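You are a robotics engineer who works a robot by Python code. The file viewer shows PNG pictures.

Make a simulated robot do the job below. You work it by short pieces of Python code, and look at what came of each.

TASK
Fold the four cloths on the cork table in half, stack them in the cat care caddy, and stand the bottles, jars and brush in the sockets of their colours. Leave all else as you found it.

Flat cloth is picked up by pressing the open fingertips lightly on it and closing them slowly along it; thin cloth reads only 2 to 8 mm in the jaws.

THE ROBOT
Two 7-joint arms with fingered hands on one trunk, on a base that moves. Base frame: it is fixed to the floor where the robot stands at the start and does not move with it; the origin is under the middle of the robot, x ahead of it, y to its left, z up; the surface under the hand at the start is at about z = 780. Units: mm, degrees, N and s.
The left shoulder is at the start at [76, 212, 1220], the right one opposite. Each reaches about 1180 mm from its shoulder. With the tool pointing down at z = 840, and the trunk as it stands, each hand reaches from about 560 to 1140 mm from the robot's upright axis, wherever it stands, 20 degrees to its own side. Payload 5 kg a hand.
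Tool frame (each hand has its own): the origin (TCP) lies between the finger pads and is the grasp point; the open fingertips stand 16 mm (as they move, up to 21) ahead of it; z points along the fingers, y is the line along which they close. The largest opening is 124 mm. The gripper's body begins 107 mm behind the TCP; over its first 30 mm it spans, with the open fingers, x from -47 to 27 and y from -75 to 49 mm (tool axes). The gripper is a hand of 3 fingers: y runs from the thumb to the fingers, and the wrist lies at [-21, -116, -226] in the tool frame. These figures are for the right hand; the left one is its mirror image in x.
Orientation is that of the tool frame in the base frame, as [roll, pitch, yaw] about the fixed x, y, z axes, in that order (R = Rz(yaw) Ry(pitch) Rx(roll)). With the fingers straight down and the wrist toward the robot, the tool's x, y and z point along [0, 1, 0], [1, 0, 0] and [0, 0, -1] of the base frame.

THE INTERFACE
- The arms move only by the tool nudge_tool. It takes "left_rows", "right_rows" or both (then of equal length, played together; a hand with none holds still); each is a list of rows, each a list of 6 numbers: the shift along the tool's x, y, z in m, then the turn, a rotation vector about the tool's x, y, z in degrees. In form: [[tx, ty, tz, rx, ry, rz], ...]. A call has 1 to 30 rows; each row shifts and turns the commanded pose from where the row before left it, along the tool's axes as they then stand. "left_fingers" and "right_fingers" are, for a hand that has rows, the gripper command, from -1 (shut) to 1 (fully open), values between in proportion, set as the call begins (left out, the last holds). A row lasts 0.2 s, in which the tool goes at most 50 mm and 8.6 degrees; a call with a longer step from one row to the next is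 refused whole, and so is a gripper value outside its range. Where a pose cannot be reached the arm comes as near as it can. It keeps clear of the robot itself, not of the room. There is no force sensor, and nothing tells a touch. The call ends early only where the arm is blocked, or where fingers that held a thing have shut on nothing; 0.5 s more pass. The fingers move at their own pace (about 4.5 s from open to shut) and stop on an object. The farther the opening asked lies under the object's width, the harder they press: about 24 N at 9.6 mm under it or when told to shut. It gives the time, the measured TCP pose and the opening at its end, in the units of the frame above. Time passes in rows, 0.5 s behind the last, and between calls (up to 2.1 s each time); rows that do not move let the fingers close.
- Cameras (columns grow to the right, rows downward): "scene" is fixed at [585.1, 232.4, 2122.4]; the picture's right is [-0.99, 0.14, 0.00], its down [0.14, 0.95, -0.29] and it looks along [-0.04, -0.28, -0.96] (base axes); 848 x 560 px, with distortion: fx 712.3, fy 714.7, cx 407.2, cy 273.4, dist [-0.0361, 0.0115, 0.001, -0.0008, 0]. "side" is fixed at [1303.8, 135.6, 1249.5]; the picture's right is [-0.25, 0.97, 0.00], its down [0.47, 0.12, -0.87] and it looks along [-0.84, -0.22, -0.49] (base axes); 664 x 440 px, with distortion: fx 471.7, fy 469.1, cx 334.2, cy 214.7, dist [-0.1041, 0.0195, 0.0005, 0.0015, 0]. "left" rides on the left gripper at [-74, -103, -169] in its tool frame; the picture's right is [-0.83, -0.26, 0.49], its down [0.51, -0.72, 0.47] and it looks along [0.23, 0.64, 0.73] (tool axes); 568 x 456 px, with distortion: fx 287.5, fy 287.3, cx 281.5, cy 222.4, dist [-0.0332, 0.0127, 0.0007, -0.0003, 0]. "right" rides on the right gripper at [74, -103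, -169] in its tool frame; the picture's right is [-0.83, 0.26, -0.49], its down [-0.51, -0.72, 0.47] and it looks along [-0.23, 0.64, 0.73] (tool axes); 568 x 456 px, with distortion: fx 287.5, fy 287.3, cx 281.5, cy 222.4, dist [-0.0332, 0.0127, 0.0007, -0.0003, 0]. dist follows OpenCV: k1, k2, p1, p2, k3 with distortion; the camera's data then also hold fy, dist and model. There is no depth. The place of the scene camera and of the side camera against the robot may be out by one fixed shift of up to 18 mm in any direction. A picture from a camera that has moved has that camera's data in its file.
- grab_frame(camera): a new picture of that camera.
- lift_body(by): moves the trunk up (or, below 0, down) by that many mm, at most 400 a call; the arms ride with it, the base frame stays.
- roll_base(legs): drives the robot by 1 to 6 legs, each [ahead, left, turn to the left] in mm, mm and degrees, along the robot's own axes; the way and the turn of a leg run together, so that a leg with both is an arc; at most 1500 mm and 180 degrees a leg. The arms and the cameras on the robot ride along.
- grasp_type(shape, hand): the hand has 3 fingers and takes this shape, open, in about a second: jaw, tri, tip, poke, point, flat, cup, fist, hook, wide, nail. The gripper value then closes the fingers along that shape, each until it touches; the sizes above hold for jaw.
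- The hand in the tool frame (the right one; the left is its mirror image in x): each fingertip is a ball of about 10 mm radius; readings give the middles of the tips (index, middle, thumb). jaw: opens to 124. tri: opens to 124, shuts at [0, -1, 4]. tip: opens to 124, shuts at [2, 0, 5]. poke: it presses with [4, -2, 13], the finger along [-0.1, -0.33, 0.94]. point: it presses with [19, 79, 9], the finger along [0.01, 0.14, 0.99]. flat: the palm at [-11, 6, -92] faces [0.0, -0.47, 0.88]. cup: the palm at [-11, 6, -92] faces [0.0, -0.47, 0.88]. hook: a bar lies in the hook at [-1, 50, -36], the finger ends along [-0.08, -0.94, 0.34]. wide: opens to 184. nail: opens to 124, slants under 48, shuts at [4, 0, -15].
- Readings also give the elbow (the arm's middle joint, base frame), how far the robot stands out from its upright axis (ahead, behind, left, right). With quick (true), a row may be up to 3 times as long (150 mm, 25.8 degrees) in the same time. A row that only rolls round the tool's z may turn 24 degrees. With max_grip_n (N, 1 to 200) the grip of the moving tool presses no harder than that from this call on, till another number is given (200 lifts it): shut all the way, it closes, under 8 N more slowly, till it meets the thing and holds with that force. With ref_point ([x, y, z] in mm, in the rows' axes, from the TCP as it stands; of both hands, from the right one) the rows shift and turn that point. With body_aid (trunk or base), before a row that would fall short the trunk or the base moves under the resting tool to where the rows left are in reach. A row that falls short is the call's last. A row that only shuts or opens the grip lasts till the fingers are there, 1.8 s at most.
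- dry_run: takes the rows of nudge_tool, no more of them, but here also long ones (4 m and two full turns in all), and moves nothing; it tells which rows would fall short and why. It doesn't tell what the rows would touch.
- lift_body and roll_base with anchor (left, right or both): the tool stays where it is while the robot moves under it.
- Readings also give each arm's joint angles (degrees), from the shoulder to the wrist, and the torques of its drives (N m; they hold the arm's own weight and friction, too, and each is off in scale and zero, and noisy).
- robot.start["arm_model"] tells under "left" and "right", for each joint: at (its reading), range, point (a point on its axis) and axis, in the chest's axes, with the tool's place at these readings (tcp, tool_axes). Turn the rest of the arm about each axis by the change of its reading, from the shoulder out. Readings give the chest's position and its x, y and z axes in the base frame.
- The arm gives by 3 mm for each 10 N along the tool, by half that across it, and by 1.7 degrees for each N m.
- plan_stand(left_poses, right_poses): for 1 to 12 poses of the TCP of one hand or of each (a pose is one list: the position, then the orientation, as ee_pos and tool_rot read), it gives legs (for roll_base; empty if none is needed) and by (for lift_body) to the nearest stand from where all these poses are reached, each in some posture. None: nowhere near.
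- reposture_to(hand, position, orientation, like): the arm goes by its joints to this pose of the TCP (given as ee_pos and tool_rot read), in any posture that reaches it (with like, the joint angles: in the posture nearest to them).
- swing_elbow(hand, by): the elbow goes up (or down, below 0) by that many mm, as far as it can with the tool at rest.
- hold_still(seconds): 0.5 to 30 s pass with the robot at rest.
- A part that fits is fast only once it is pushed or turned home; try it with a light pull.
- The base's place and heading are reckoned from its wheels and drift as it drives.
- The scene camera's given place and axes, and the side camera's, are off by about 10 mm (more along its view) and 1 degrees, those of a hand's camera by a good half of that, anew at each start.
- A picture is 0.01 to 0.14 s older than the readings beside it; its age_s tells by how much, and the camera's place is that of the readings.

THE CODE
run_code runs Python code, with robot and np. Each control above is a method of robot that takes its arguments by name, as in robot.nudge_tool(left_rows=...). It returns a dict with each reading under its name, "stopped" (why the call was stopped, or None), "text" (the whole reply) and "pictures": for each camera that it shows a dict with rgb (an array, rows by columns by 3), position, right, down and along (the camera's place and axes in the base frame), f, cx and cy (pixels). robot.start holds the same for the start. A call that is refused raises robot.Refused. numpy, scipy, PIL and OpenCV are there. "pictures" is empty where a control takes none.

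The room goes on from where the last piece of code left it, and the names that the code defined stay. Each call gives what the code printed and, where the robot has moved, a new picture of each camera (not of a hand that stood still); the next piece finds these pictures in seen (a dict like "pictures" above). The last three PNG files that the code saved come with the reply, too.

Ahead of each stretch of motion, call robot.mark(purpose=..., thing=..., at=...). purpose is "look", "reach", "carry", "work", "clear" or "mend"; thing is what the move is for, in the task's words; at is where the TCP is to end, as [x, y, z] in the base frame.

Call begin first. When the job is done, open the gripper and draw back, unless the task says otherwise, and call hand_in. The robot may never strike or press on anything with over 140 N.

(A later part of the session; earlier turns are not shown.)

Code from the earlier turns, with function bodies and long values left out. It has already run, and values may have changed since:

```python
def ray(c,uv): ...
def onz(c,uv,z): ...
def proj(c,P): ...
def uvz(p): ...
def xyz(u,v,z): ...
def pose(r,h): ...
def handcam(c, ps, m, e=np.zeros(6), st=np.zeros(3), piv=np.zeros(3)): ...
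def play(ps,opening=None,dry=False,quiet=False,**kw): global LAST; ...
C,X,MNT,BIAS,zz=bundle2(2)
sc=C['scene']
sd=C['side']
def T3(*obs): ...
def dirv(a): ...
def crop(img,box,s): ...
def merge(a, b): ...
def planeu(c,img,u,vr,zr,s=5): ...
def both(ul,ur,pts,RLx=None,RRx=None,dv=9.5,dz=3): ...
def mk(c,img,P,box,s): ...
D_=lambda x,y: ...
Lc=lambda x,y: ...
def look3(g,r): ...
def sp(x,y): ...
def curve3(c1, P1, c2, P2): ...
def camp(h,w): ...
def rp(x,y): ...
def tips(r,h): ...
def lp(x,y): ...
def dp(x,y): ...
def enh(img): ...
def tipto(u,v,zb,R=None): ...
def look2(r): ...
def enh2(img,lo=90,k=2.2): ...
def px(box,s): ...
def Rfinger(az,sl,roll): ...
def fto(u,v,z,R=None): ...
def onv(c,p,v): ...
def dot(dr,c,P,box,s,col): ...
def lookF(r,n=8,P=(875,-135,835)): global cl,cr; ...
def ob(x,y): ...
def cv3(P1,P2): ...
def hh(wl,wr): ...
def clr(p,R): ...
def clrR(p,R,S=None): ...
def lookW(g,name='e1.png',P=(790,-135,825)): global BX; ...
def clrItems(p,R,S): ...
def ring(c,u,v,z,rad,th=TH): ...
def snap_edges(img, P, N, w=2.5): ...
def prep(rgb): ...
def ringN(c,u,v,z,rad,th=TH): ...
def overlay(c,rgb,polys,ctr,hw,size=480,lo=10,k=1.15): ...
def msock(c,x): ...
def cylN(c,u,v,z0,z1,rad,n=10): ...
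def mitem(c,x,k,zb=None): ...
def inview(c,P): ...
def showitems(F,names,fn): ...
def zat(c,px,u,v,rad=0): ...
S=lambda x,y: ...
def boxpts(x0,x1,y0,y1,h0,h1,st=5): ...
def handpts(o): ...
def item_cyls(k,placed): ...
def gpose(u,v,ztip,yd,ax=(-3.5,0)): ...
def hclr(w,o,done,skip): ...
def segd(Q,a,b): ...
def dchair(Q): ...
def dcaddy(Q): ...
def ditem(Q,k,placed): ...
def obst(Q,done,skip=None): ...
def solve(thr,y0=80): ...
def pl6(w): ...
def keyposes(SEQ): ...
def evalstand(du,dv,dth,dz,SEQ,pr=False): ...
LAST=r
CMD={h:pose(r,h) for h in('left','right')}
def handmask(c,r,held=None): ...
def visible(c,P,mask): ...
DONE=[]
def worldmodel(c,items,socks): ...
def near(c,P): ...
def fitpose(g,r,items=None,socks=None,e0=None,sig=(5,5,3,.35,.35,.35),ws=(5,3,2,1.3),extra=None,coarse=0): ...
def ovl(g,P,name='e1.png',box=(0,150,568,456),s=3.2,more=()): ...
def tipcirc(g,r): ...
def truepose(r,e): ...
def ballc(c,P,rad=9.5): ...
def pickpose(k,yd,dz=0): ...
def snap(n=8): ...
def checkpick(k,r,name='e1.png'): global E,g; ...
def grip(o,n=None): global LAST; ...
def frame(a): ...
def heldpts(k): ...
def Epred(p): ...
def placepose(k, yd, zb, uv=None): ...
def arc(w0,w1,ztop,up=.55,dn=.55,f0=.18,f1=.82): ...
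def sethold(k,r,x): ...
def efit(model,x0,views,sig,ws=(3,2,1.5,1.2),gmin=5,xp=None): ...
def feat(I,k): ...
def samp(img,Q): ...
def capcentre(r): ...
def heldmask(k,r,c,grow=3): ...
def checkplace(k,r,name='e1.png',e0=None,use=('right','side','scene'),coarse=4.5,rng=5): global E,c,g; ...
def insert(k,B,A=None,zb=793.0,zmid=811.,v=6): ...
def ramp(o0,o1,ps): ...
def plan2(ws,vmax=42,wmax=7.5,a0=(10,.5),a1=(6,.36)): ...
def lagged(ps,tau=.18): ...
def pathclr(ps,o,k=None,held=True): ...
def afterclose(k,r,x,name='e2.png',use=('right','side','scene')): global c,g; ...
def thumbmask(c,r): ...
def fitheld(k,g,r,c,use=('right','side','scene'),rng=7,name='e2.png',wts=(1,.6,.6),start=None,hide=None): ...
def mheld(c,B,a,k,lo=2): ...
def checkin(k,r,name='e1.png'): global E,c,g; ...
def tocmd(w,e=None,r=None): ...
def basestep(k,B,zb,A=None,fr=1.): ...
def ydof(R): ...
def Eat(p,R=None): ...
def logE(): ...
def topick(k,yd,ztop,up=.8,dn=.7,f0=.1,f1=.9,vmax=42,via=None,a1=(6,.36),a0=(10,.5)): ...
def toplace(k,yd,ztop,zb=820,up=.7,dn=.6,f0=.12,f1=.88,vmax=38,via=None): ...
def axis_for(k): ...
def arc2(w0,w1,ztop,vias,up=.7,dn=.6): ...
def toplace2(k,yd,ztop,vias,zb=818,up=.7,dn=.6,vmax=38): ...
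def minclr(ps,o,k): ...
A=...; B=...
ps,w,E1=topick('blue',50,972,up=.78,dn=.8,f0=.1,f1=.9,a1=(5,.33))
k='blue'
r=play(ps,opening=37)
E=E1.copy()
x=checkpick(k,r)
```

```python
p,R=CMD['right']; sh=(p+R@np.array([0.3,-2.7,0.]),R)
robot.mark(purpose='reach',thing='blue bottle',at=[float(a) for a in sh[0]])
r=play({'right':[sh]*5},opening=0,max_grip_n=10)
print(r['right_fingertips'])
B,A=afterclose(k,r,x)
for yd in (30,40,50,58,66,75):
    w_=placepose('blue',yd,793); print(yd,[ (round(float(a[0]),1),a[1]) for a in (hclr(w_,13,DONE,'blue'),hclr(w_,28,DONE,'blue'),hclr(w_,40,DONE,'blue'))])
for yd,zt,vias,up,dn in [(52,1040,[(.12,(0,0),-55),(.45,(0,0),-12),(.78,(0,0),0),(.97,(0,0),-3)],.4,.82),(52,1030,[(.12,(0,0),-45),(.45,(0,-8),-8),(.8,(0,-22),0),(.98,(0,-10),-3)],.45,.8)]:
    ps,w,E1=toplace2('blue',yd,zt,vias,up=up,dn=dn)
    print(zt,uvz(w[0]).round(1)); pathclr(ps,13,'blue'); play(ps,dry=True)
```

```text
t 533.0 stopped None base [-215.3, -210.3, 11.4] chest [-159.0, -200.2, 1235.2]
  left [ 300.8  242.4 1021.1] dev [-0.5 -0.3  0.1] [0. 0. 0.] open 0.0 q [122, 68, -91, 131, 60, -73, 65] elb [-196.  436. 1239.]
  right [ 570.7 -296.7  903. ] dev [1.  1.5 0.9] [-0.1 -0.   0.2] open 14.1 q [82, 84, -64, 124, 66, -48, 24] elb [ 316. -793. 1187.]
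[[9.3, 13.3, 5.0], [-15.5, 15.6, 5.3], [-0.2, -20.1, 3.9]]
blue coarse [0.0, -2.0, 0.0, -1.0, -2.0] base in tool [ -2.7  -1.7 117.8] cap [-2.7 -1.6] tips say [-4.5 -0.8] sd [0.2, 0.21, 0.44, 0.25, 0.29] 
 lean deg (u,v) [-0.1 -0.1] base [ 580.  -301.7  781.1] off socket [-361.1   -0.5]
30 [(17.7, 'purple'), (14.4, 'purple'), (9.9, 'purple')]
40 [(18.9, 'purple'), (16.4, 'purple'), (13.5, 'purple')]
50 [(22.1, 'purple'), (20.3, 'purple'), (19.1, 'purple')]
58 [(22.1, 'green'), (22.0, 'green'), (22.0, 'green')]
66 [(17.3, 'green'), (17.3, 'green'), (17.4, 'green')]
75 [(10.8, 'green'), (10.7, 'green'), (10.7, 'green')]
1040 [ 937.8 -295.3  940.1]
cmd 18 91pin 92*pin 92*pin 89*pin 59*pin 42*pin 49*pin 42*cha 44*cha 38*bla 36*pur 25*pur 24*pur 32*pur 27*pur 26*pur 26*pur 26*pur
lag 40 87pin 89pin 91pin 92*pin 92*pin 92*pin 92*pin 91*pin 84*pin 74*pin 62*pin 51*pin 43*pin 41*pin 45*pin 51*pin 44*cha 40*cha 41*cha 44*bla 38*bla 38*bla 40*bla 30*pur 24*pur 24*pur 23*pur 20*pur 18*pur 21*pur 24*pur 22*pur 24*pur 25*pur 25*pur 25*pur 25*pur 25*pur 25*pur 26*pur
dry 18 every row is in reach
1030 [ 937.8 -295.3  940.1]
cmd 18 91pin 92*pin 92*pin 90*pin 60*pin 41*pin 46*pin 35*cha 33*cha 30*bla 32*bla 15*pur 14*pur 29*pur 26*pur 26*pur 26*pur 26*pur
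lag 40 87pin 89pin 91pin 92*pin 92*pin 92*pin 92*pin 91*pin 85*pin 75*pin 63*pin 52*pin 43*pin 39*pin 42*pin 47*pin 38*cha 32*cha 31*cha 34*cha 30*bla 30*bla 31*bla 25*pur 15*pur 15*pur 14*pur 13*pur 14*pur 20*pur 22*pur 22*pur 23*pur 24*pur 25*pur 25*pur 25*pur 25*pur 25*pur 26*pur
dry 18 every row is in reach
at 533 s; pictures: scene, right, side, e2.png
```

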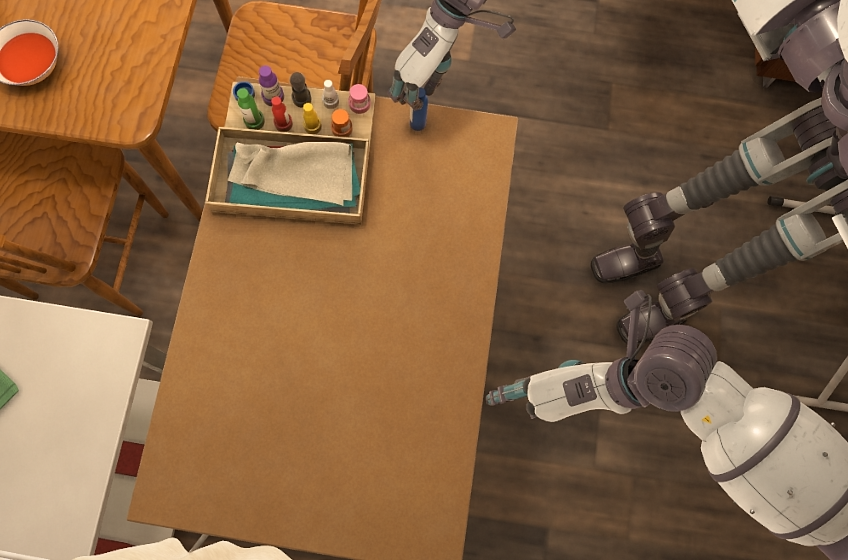

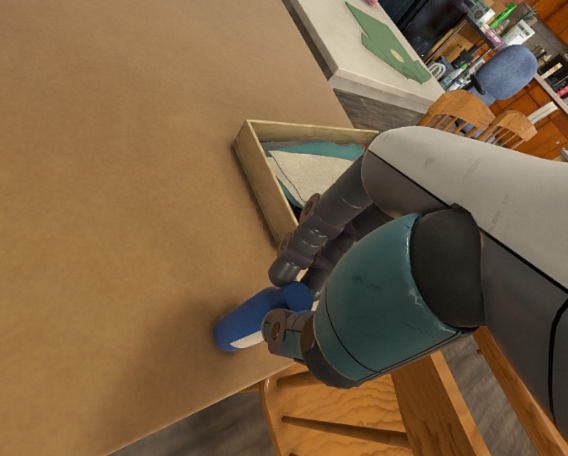

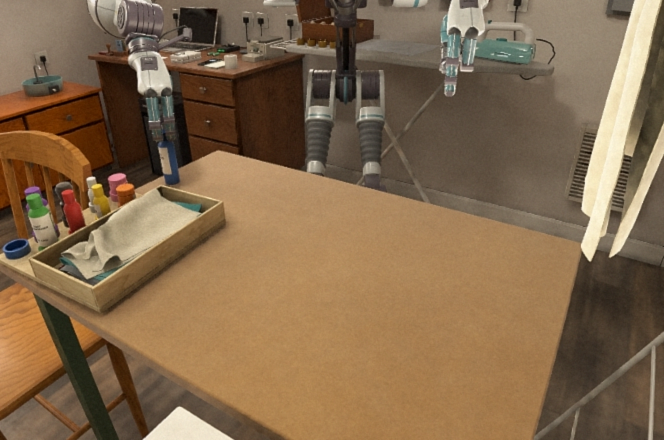

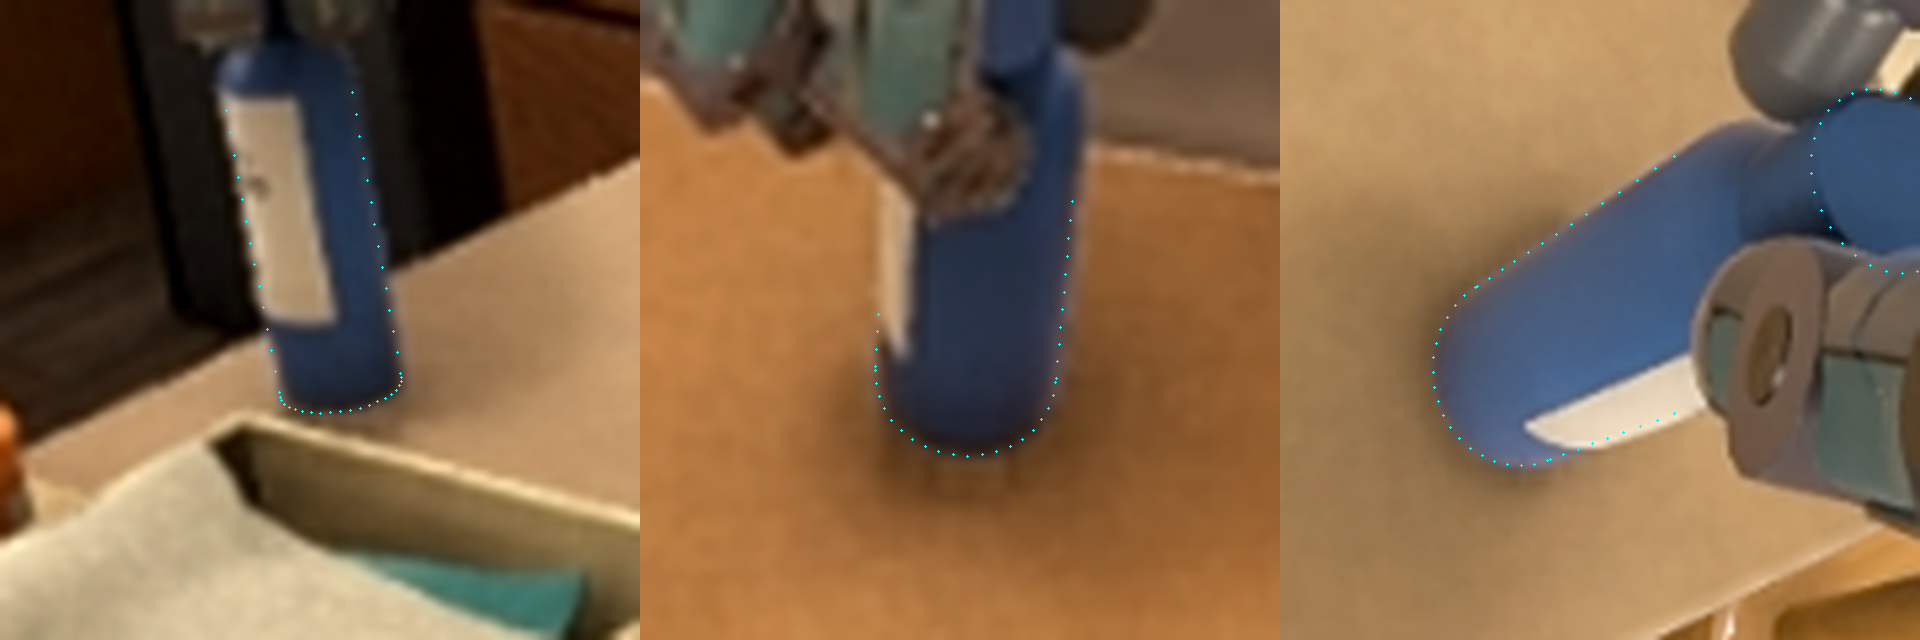

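```python
ps,w,E1=toplace2('blue',54,1042,[(.12,(0,0),-55),(.45,(0,0),-12),(.78,(0,0),0),(.98,(0,0),-2)],up=.4,dn=.82)
ok=play(ps,dry=True); m=minclr(ps,13,k); print(m)
if ok and m>16:
    robot.mark(purpose='carry',thing='blue bottle',at=[float(a) for a in w[0]])
    r=play(ps); B,A=checkplace(k,r,e0=E1); logE()
```

```text
dry 18 every row is in reach
21.12079115093724
t 537.2 stopped None base [-215.4, -210.4, 11.4] chest [-159.3, -200.5, 1235.2]
  left [ 300.6  242.1 1021.3] dev [-0.7 -0.6  0.3] [0. 0. 0.] open 0.0 q [122, 68, -91, 131, 60, -73, 65] elb [-196.  436. 1239.]
  right [ 938.4 -295.   941.9] dev [0.6 0.3 1.8] [ 0.  -0.1  0.2] open 11.4 q [100, 48, -57, 49, 88, -63, -33] elb [ 472. -556. 1135.]
true-told [ 1.2 -3.1 -5.3] rot [-0.4, 0.28, -0.19] sd [1.02, 0.78, 2.21] edges 39 / 42 mad 0.11 [] ['blue']
blue coarse [0.0, -3.0, 0.0, -1.0, 1.0] base in tool [ -2.7  -3.5 118.6] cap [-3.3 -0.9] tips say [-5.1 -1.3] sd [0.2, 0.2, 0.4, 0.25, 0.3] 
 lean deg (u,v) [1.  0.8] base [ 939.7 -302.6  818. ] off socket [-1.4 -1.3]
at 537 s; pictures: scene, right, side, e3.png, e1.png
```

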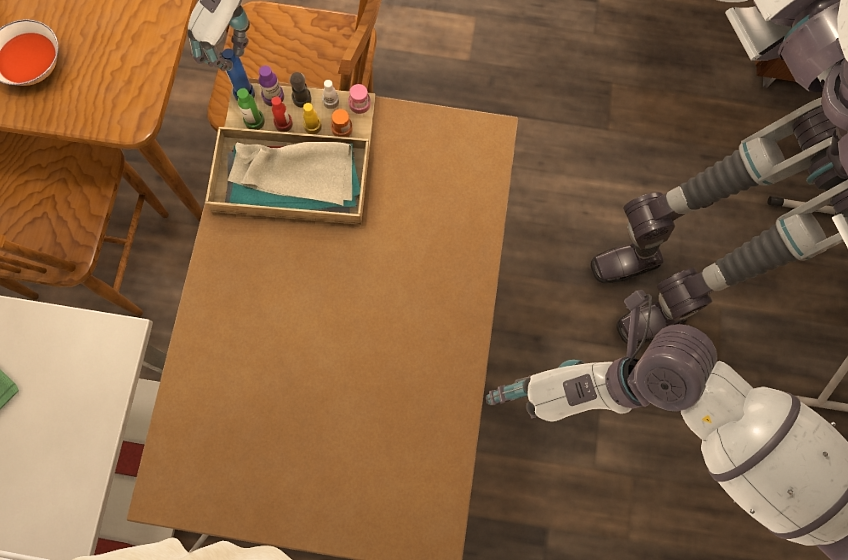

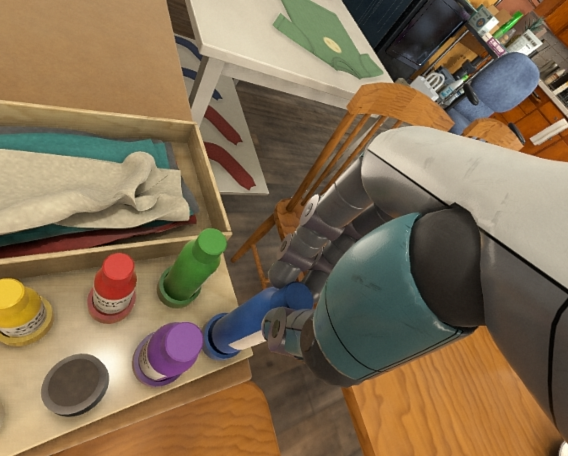

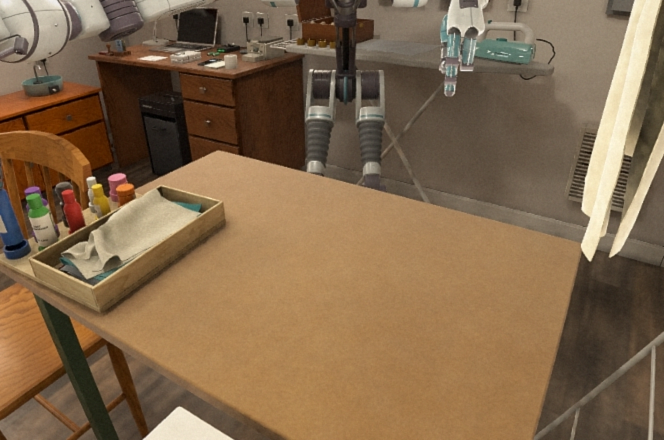

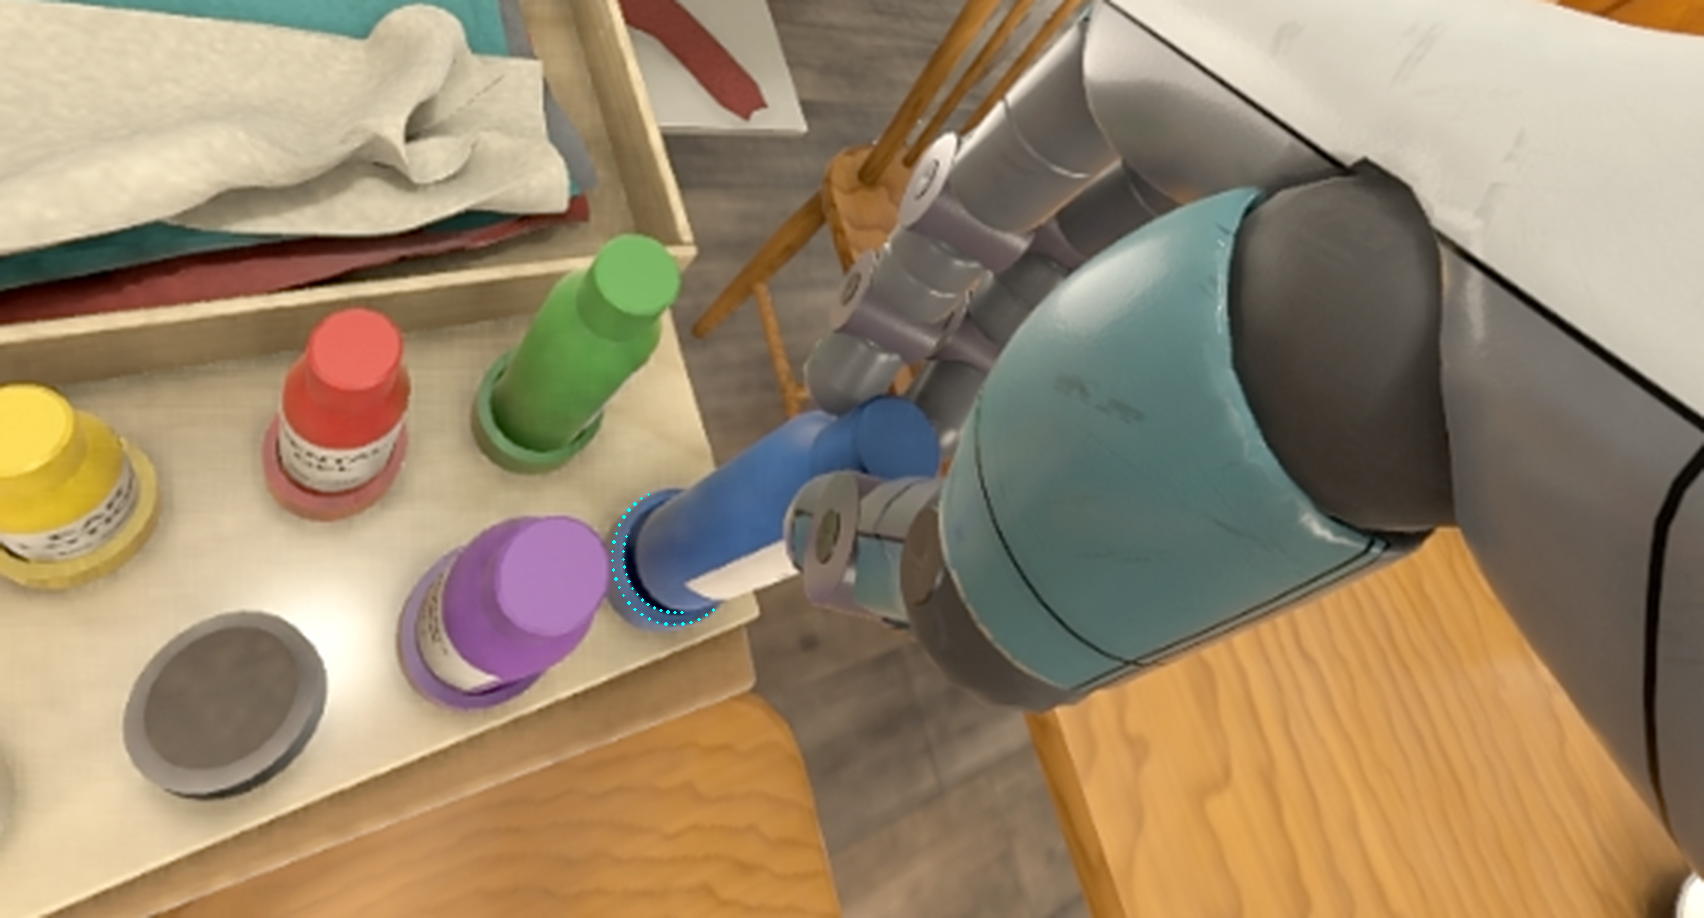

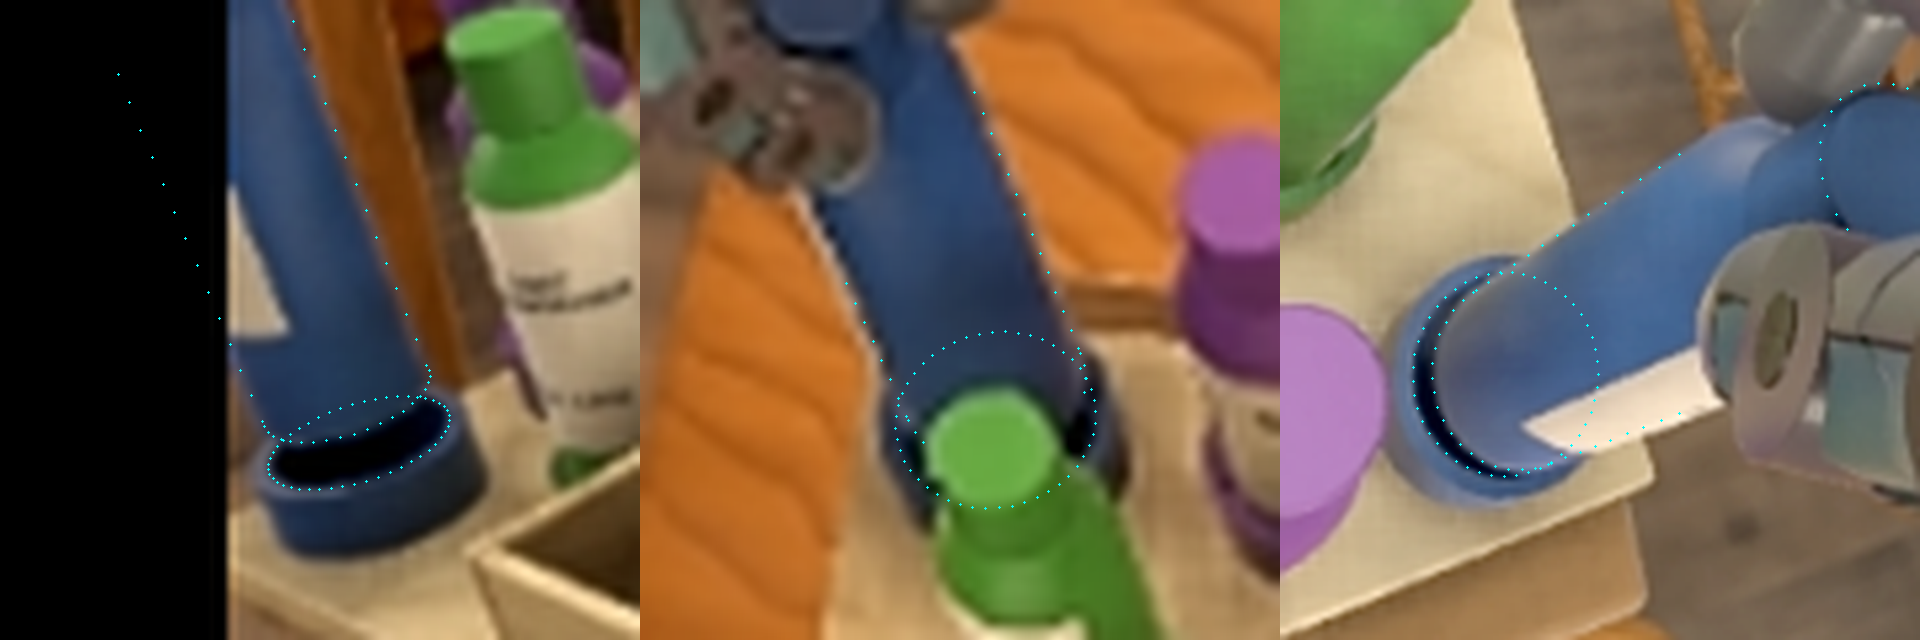

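```python
ps=insert(k,B+xyz(.6,.7,0),A=A,zb=792.6,zmid=811.5)
robot.mark(purpose='carry',thing='blue bottle',at=[float(a) for a in ps['right'][-1][0]])
r=play(ps,quiet=True); checkin(k,r)
```

```text
base by hand pose [ 941.5 -301.   794.1] [0.5 0.2] dev [1.5 1.2 2.4] [[8.2, 13.0, 5.6], [-16.5, 14.5, 5.0], [-0.2, -20.1, 3.9]] [39.81, 10.91, 12.6, 8.15, 0.7, 0.93, 0.2]
at 539 s; pictures: scene, right, side, e1.png
```

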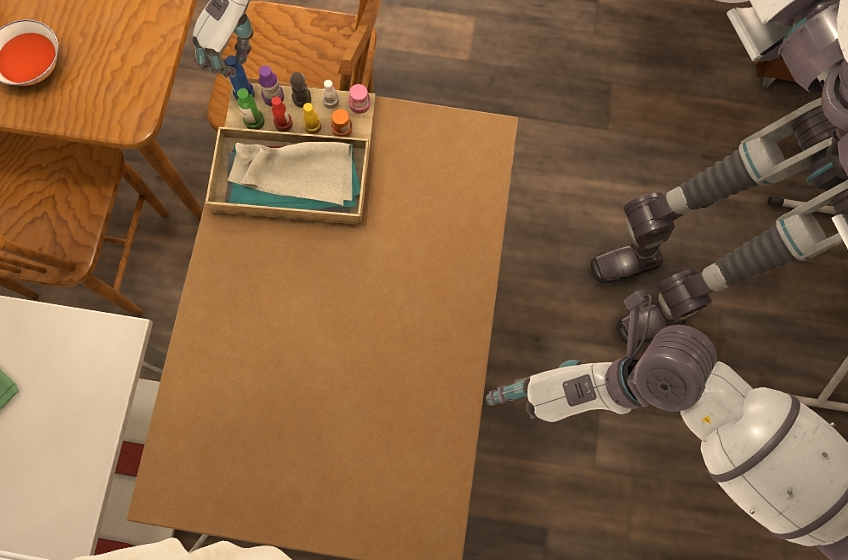

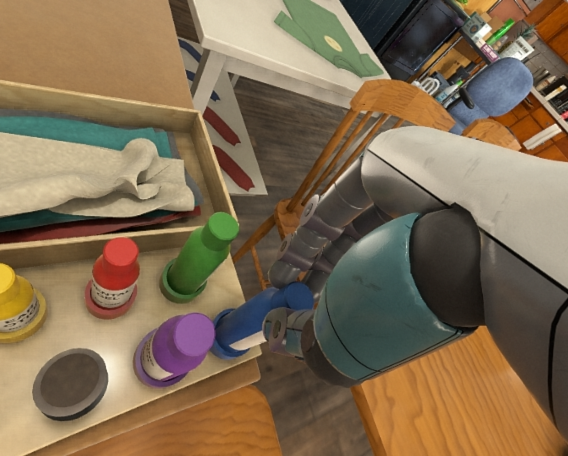

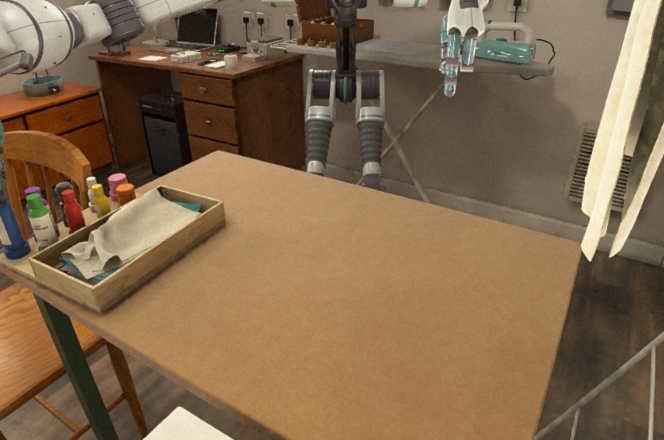

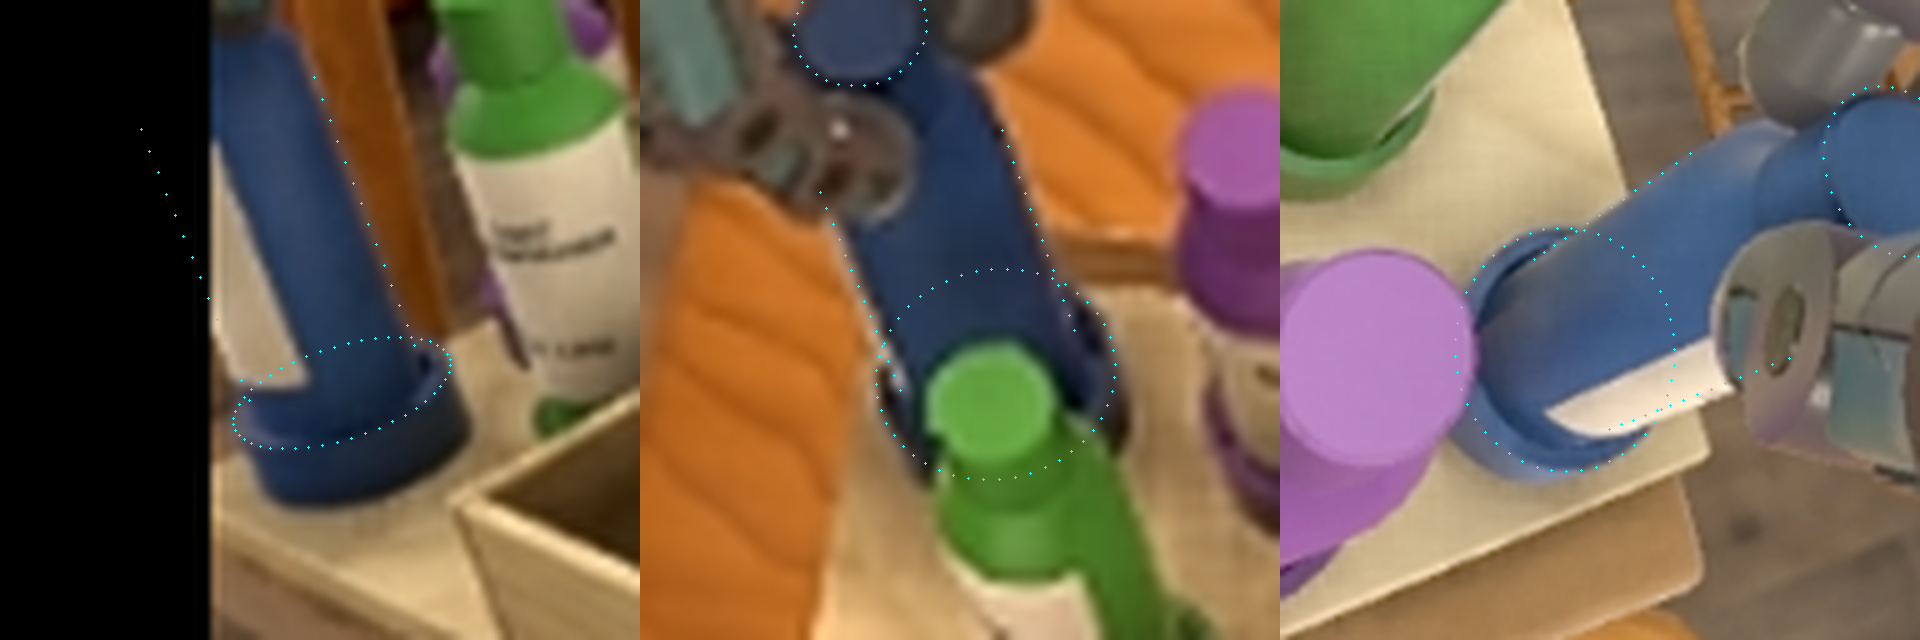

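```python
if 'blue' not in DONE: DONE.append('blue')
g=snap(12)
from PIL import Image
def cr(im,box,s): 
    return Image.fromarray(np.clip(im,0,255).astype(np.uint8)).crop(box).resize(((box[2]-box[0])*s,(box[3]-box[1])*s),Image.LANCZOS)
cr(g['scene']['rgb'],(195,115,385,235),8).save('f1.png')
cr(g['side']['rgb'],(20,170,240,320),7).save('f2.png')
cr(g['right']['rgb'],(0,70,250,260),6).save('f3.png')
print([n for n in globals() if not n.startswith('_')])
```

```text
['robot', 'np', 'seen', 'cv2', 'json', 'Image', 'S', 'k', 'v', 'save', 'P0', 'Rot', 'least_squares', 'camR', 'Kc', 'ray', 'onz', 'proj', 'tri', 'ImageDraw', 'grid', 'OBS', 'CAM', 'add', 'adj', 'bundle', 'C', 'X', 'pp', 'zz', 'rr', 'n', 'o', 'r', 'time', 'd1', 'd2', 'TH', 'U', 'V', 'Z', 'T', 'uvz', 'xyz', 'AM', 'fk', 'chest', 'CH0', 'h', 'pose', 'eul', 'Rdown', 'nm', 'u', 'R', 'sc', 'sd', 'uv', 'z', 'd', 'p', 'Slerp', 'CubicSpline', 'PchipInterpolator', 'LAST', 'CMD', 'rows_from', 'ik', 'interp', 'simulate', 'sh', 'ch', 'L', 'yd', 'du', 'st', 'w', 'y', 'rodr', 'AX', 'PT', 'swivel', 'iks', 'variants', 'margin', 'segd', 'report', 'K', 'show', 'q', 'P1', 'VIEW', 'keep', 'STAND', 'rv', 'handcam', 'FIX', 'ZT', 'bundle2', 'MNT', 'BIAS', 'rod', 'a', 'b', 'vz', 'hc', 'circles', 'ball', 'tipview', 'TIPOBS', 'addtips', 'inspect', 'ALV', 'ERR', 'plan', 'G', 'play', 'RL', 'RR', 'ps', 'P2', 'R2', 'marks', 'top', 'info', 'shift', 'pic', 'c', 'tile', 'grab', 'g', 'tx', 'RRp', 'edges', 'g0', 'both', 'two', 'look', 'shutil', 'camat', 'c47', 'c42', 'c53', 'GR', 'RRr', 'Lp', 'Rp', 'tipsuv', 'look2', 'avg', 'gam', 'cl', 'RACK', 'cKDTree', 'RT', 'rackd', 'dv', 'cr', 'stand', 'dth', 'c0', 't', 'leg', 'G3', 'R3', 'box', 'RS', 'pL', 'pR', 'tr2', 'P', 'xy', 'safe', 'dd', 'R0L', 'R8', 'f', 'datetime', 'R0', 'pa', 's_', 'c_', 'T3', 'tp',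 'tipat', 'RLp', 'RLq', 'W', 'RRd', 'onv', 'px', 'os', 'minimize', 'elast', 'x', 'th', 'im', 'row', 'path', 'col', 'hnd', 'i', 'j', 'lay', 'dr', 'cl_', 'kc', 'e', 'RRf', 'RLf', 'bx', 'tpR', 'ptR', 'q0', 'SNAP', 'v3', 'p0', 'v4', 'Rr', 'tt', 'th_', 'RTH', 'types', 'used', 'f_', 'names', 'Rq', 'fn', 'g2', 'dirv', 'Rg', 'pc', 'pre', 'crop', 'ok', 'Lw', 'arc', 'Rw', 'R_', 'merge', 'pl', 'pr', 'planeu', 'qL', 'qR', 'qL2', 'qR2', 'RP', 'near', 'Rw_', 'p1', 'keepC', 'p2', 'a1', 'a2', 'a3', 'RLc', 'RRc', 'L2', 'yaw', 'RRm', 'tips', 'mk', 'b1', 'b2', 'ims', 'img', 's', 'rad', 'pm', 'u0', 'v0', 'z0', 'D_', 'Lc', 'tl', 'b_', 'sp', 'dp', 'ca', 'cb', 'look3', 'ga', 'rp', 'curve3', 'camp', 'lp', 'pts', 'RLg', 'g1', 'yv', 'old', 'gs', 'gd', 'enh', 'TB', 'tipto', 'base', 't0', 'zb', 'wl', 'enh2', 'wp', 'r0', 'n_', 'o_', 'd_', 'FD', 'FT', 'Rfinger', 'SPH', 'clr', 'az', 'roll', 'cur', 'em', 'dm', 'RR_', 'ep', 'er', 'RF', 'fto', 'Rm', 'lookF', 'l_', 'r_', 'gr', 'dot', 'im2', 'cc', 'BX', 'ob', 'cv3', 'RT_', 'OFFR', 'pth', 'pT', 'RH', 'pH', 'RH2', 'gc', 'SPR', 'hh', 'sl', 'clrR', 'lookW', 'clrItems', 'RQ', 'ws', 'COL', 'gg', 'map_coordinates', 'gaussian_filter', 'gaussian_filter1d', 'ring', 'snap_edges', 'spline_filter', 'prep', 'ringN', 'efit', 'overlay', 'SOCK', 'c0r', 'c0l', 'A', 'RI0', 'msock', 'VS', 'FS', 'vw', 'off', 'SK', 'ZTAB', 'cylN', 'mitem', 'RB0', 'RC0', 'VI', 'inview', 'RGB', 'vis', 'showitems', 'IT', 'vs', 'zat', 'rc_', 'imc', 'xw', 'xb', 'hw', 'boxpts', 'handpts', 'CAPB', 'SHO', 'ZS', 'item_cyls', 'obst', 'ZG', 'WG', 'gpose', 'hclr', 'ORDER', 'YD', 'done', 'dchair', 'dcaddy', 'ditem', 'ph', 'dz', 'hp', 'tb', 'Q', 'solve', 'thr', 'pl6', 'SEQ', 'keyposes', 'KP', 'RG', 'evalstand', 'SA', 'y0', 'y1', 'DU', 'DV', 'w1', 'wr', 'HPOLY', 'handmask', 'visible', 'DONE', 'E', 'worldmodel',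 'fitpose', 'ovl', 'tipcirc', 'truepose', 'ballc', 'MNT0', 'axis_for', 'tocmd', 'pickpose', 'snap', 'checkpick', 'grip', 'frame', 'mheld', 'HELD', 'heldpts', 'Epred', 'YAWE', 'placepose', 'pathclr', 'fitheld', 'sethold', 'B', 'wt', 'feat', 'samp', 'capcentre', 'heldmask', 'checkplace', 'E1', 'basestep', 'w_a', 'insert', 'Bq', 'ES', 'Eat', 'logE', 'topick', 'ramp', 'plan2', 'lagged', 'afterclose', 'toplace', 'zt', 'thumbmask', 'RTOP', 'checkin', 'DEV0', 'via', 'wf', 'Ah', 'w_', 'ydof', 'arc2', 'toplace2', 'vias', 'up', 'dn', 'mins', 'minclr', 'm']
at 539 s; pictures: f1.png, f2.png, f3.png
```

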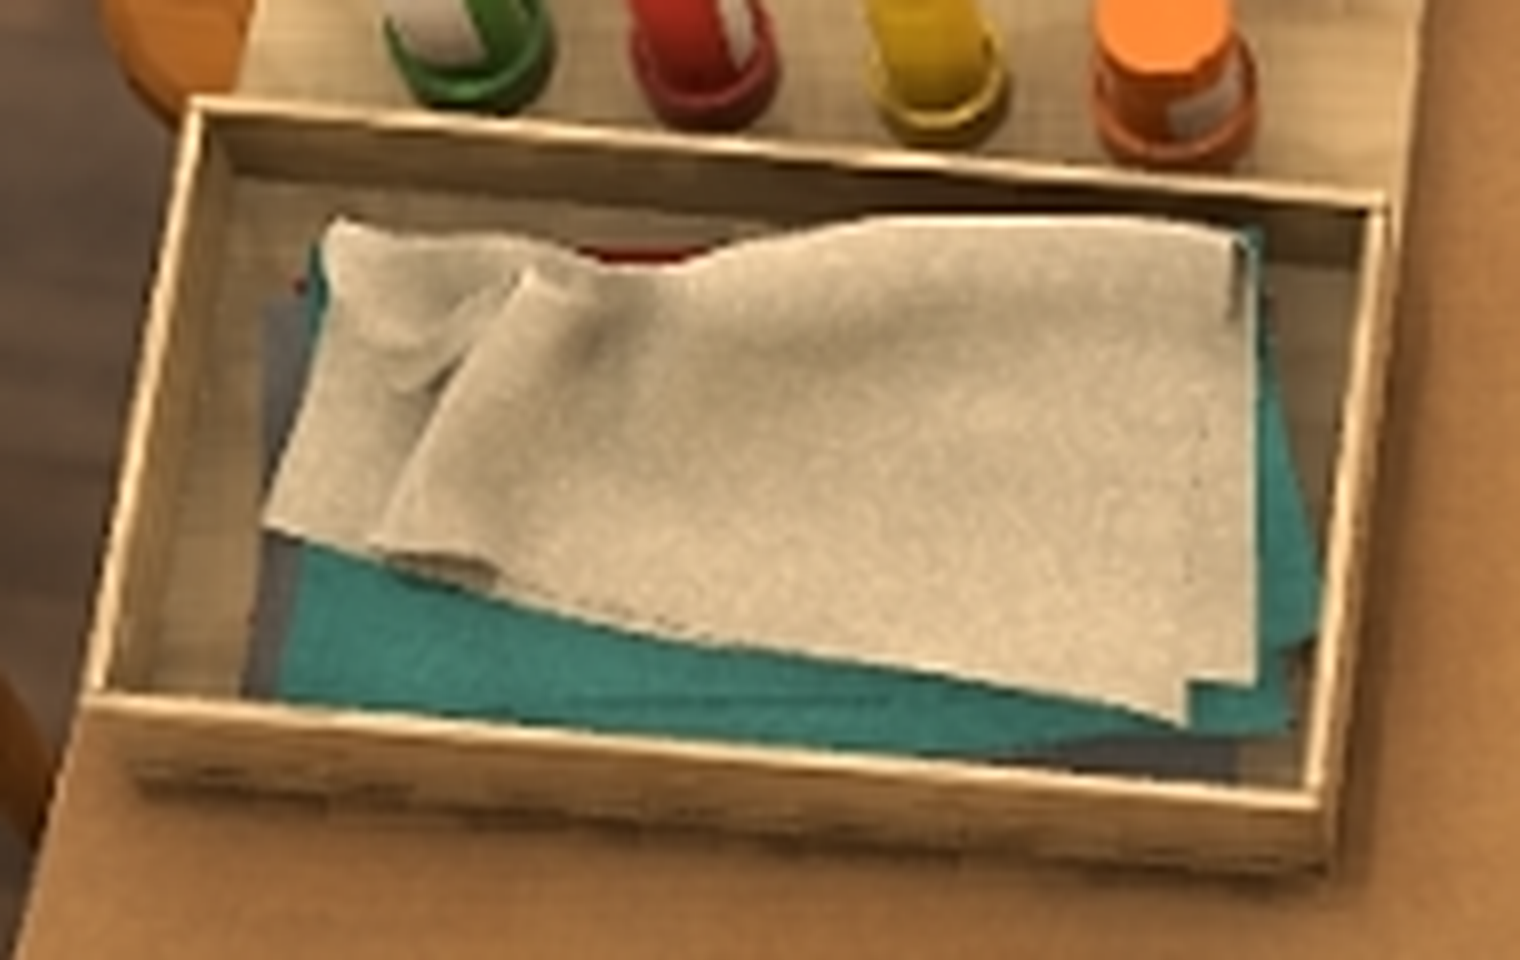

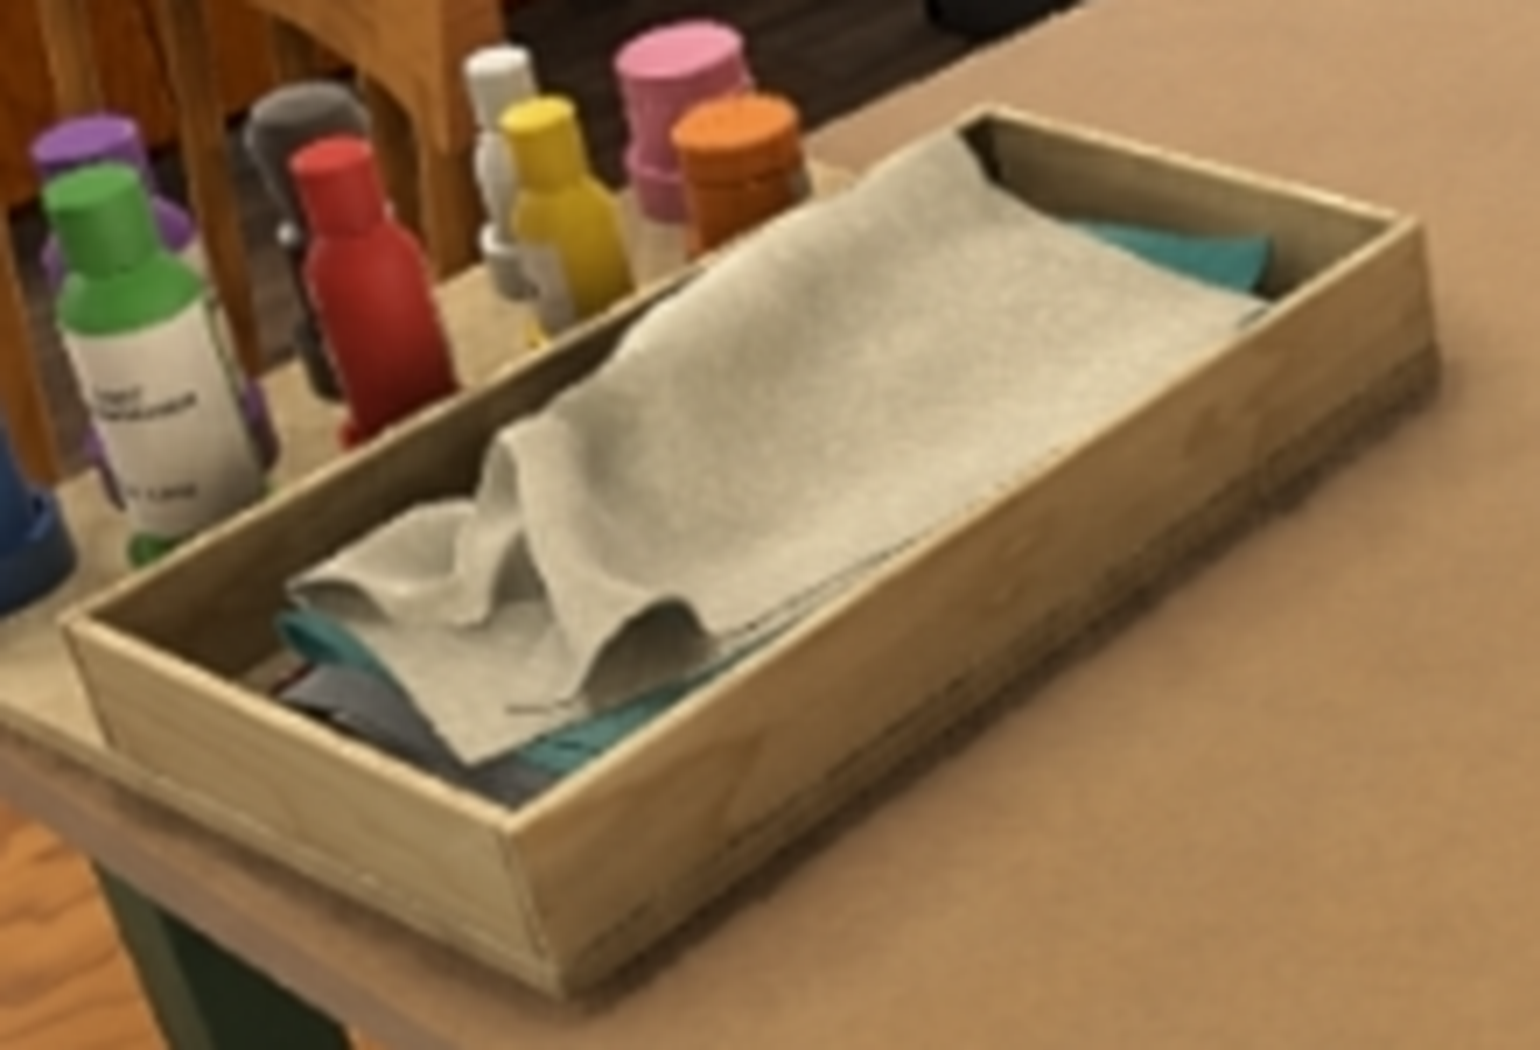

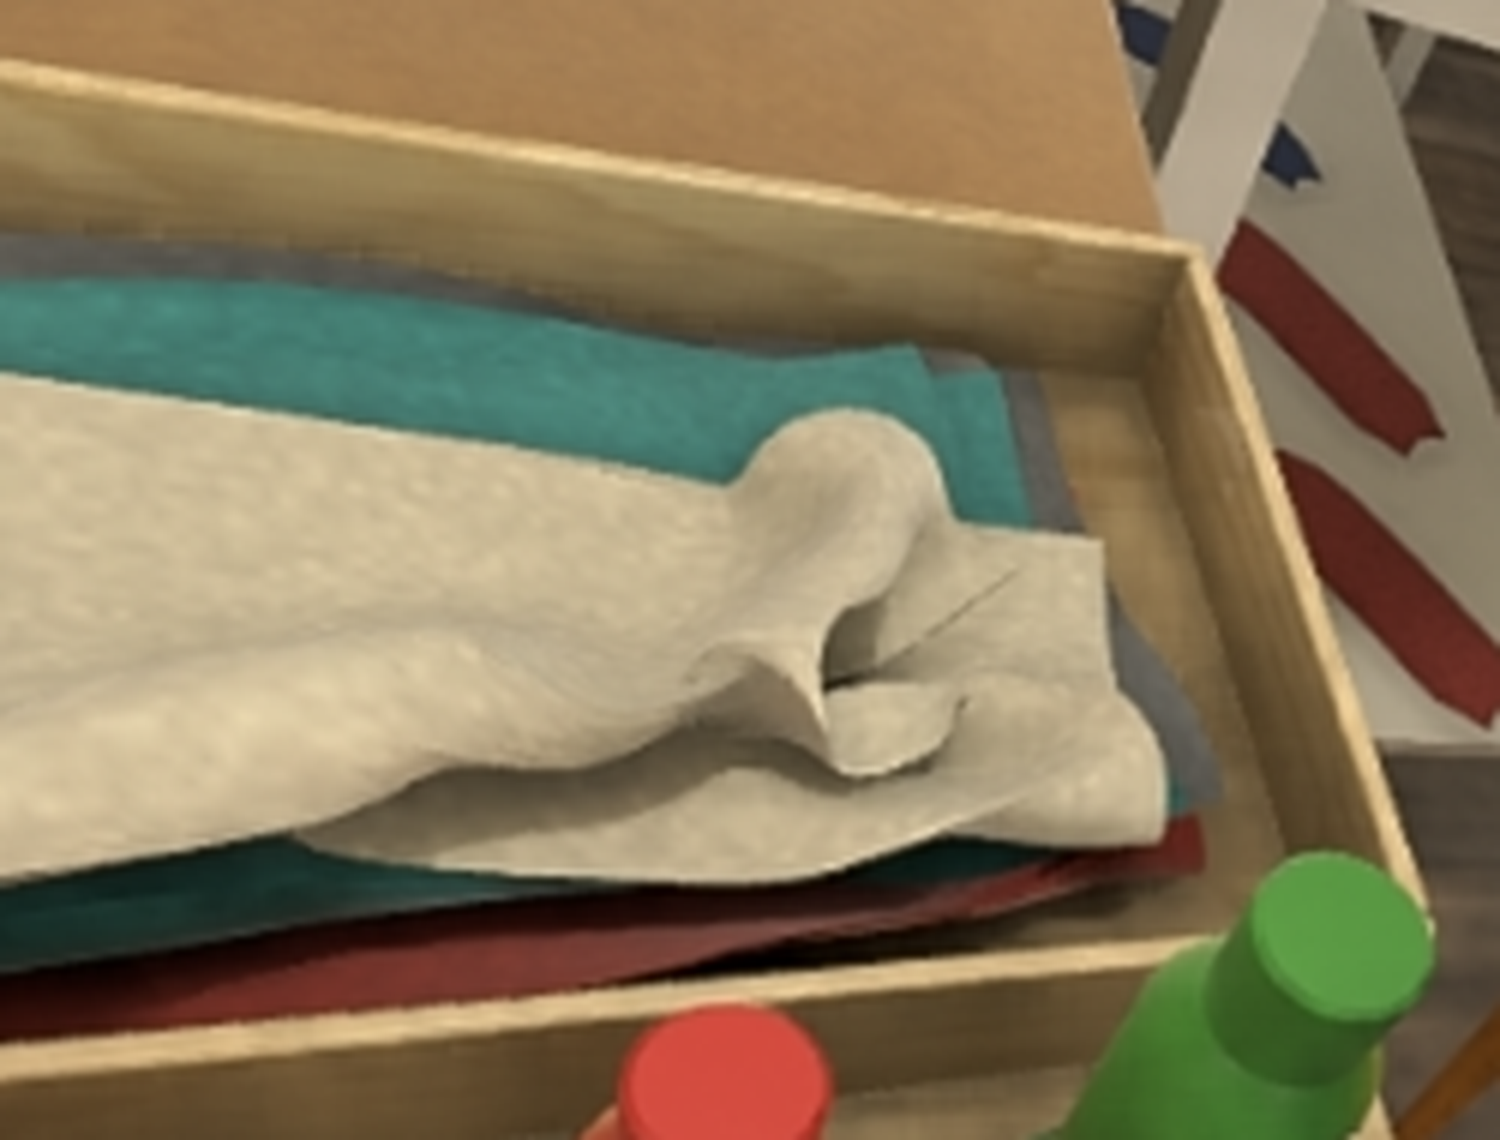

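```python
p,R=CMD['right']; q=uvz(p)
ws=[(xyz(q[0],q[1],q[2]+55),R),(xyz(q[0]-45,q[1],1005),R),(xyz(q[0]-190,q[1]+2,1030),R),(xyz(590,-290,1035),R)]
ps=plan2(ws,42,a0=(10,.5),a1=(8,.4))
pathclr(ps,(28,124),held=False); ok=play(ps,dry=True)
print(np.array([uvz(p) for p,R in ps['right']]).round(0).tolist())
```

```text
cmd 14 4blu 8blu 28blu 55blu 73blu 93blu 111gre 121cha 127cha 141cha 159cha 168cha 175cha 180cha
lag 32 4blu 5blu 6blu 8blu 10blu 16blu 26blu 37blu 47blu 57blu 65blu 74blu 85blu 96gre 103gre 113gre 119cha 121cha 124cha 129cha 136cha 145cha 154cha 160cha 165cha 169cha 173cha 176cha 178cha 179cha 180cha 181cha
dry 14 every row is in reach
[[937.0, -296.0, 926.0], [937.0, -296.0, 941.0], [937.0, -296.0, 963.0], [922.0, -296.0, 990.0], [885.0, -296.0, 1007.0], [845.0, -296.0, 1017.0], [804.0, -296.0, 1024.0], [763.0, -295.0, 1029.0], [722.0, -294.0, 1031.0], [681.0, -293.0, 1033.0], [639.0, -292.0, 1034.0], [614.0, -291.0, 1035.0], [599.0, -290.0, 1035.0], [590.0, -290.0, 1035.0]]
at 539 s; pictures: scene, side
```

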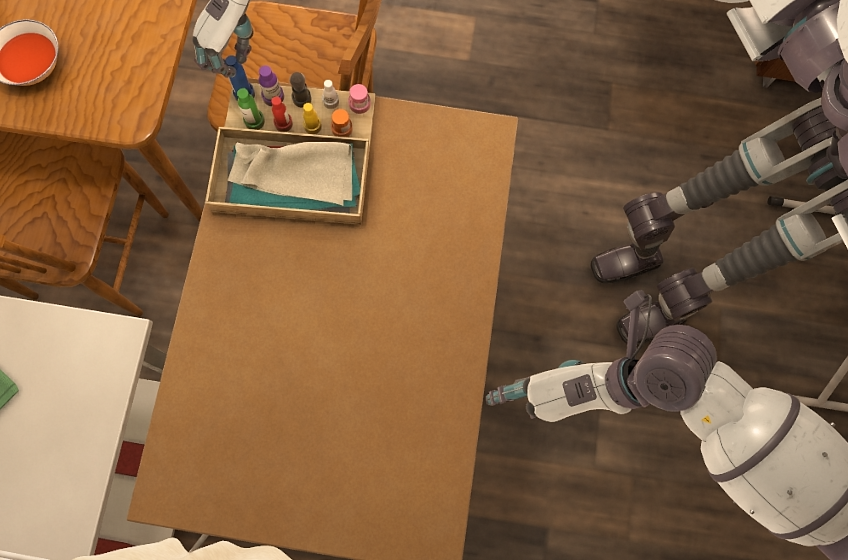

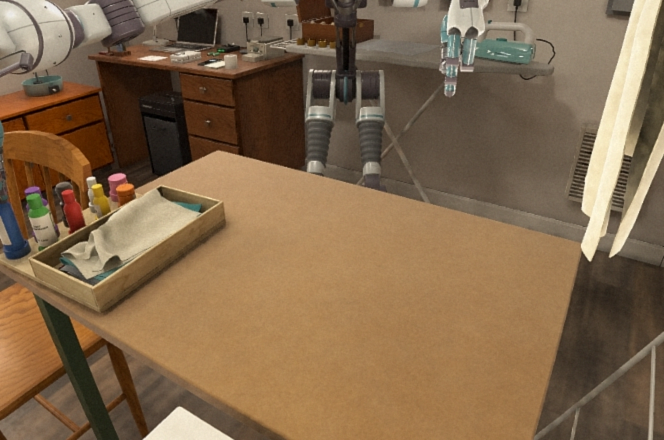

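```python
c=handcam(g['right'],pose(LAST,'right'),MNT['right'],E)
F1=lambda p:(195+p[0]/8-.5,115+p[1]/8-.5); F2=lambda p:(20+p[0]/7-.5,170+p[1]/7-.5); F3=lambda p:(0+p[0]/6-.5,70+p[1]/6-.5)
PTS={'b':((263,523),(470,765),(1102,541)),'t':(None,(505,708),(1018,570)),'archfar':((372,545),(580,700),(955,520)),'archtop':((435,548),(672,597),(845,408)),'archnear':((500,592),(718,655),(728,488)),'peak':((530,268),(505,432),(822,690)),'foldcorner':((338,218),(288,583),(1165,838)),'dip':((400,388),(478,625),(965,700)),'nearTop':((1188,725),None,None),'nearBot':((1255,685),None,None)}
def tri3(obs):
    A_=np.zeros((3,3)); b__=np.zeros(3)
    for cam,px_ in obs:
        o_=ray(cam,px_); 
        if isinstance(o_,tuple): o0,dd_=o_
        else: o0,dd_=np.array(cam['position']),o_
        dd_=dd_/np.linalg.norm(dd_); M_=np.eye(3)-np.outer(dd_,dd_); A_+=M_; b__+=M_@o0
    P_=np.linalg.solve(A_,b__); return P_,[round(float(np.linalg.norm(np.array(proj(cam,P_)[0])-px_)),1) for cam,px_ in obs]
for n_,(pa_,pb_,pc_) in PTS.items():
    obs=[(cam,np.array(F(p_))) for cam,F,p_ in((sc,F1,pa_),(sd,F2,pb_),(c,F3,pc_)) if p_ is not None]
    if len(obs)>1:
        P_,res=tri3(obs); print(n_,uvz(P_).round(0),res)
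    else: print(n_,uvz(np.ravel(onz(sc,obs[0][1],808))).round(0))
```

```text
b [ 927. -104.  807.] [0.2, 0.3, 0.2]
t [ 910. -114.  808.] [0.4, 0.6]
archfar [ 899. -103.  807.] [0.3, 0.3, 0.8]
archtop [877. -96. 826.] [0.6, 1.9, 2.3]
archnear [865. -97. 803.] [0.5, 0.5, 1.8]
peak [ 867. -166.  841.] [0.1, 0.9, 1.8]
foldcorner [ 921. -180.  824.] [0.4, 0.5, 0.7]
dip [ 898. -144.  811.] [1.4, 0.8, 2.1]
nearTop [693. -89. 808.]
nearBot [ 679. -102.  808.]
at 539 s; pictures: none, as the robot has not moved
```

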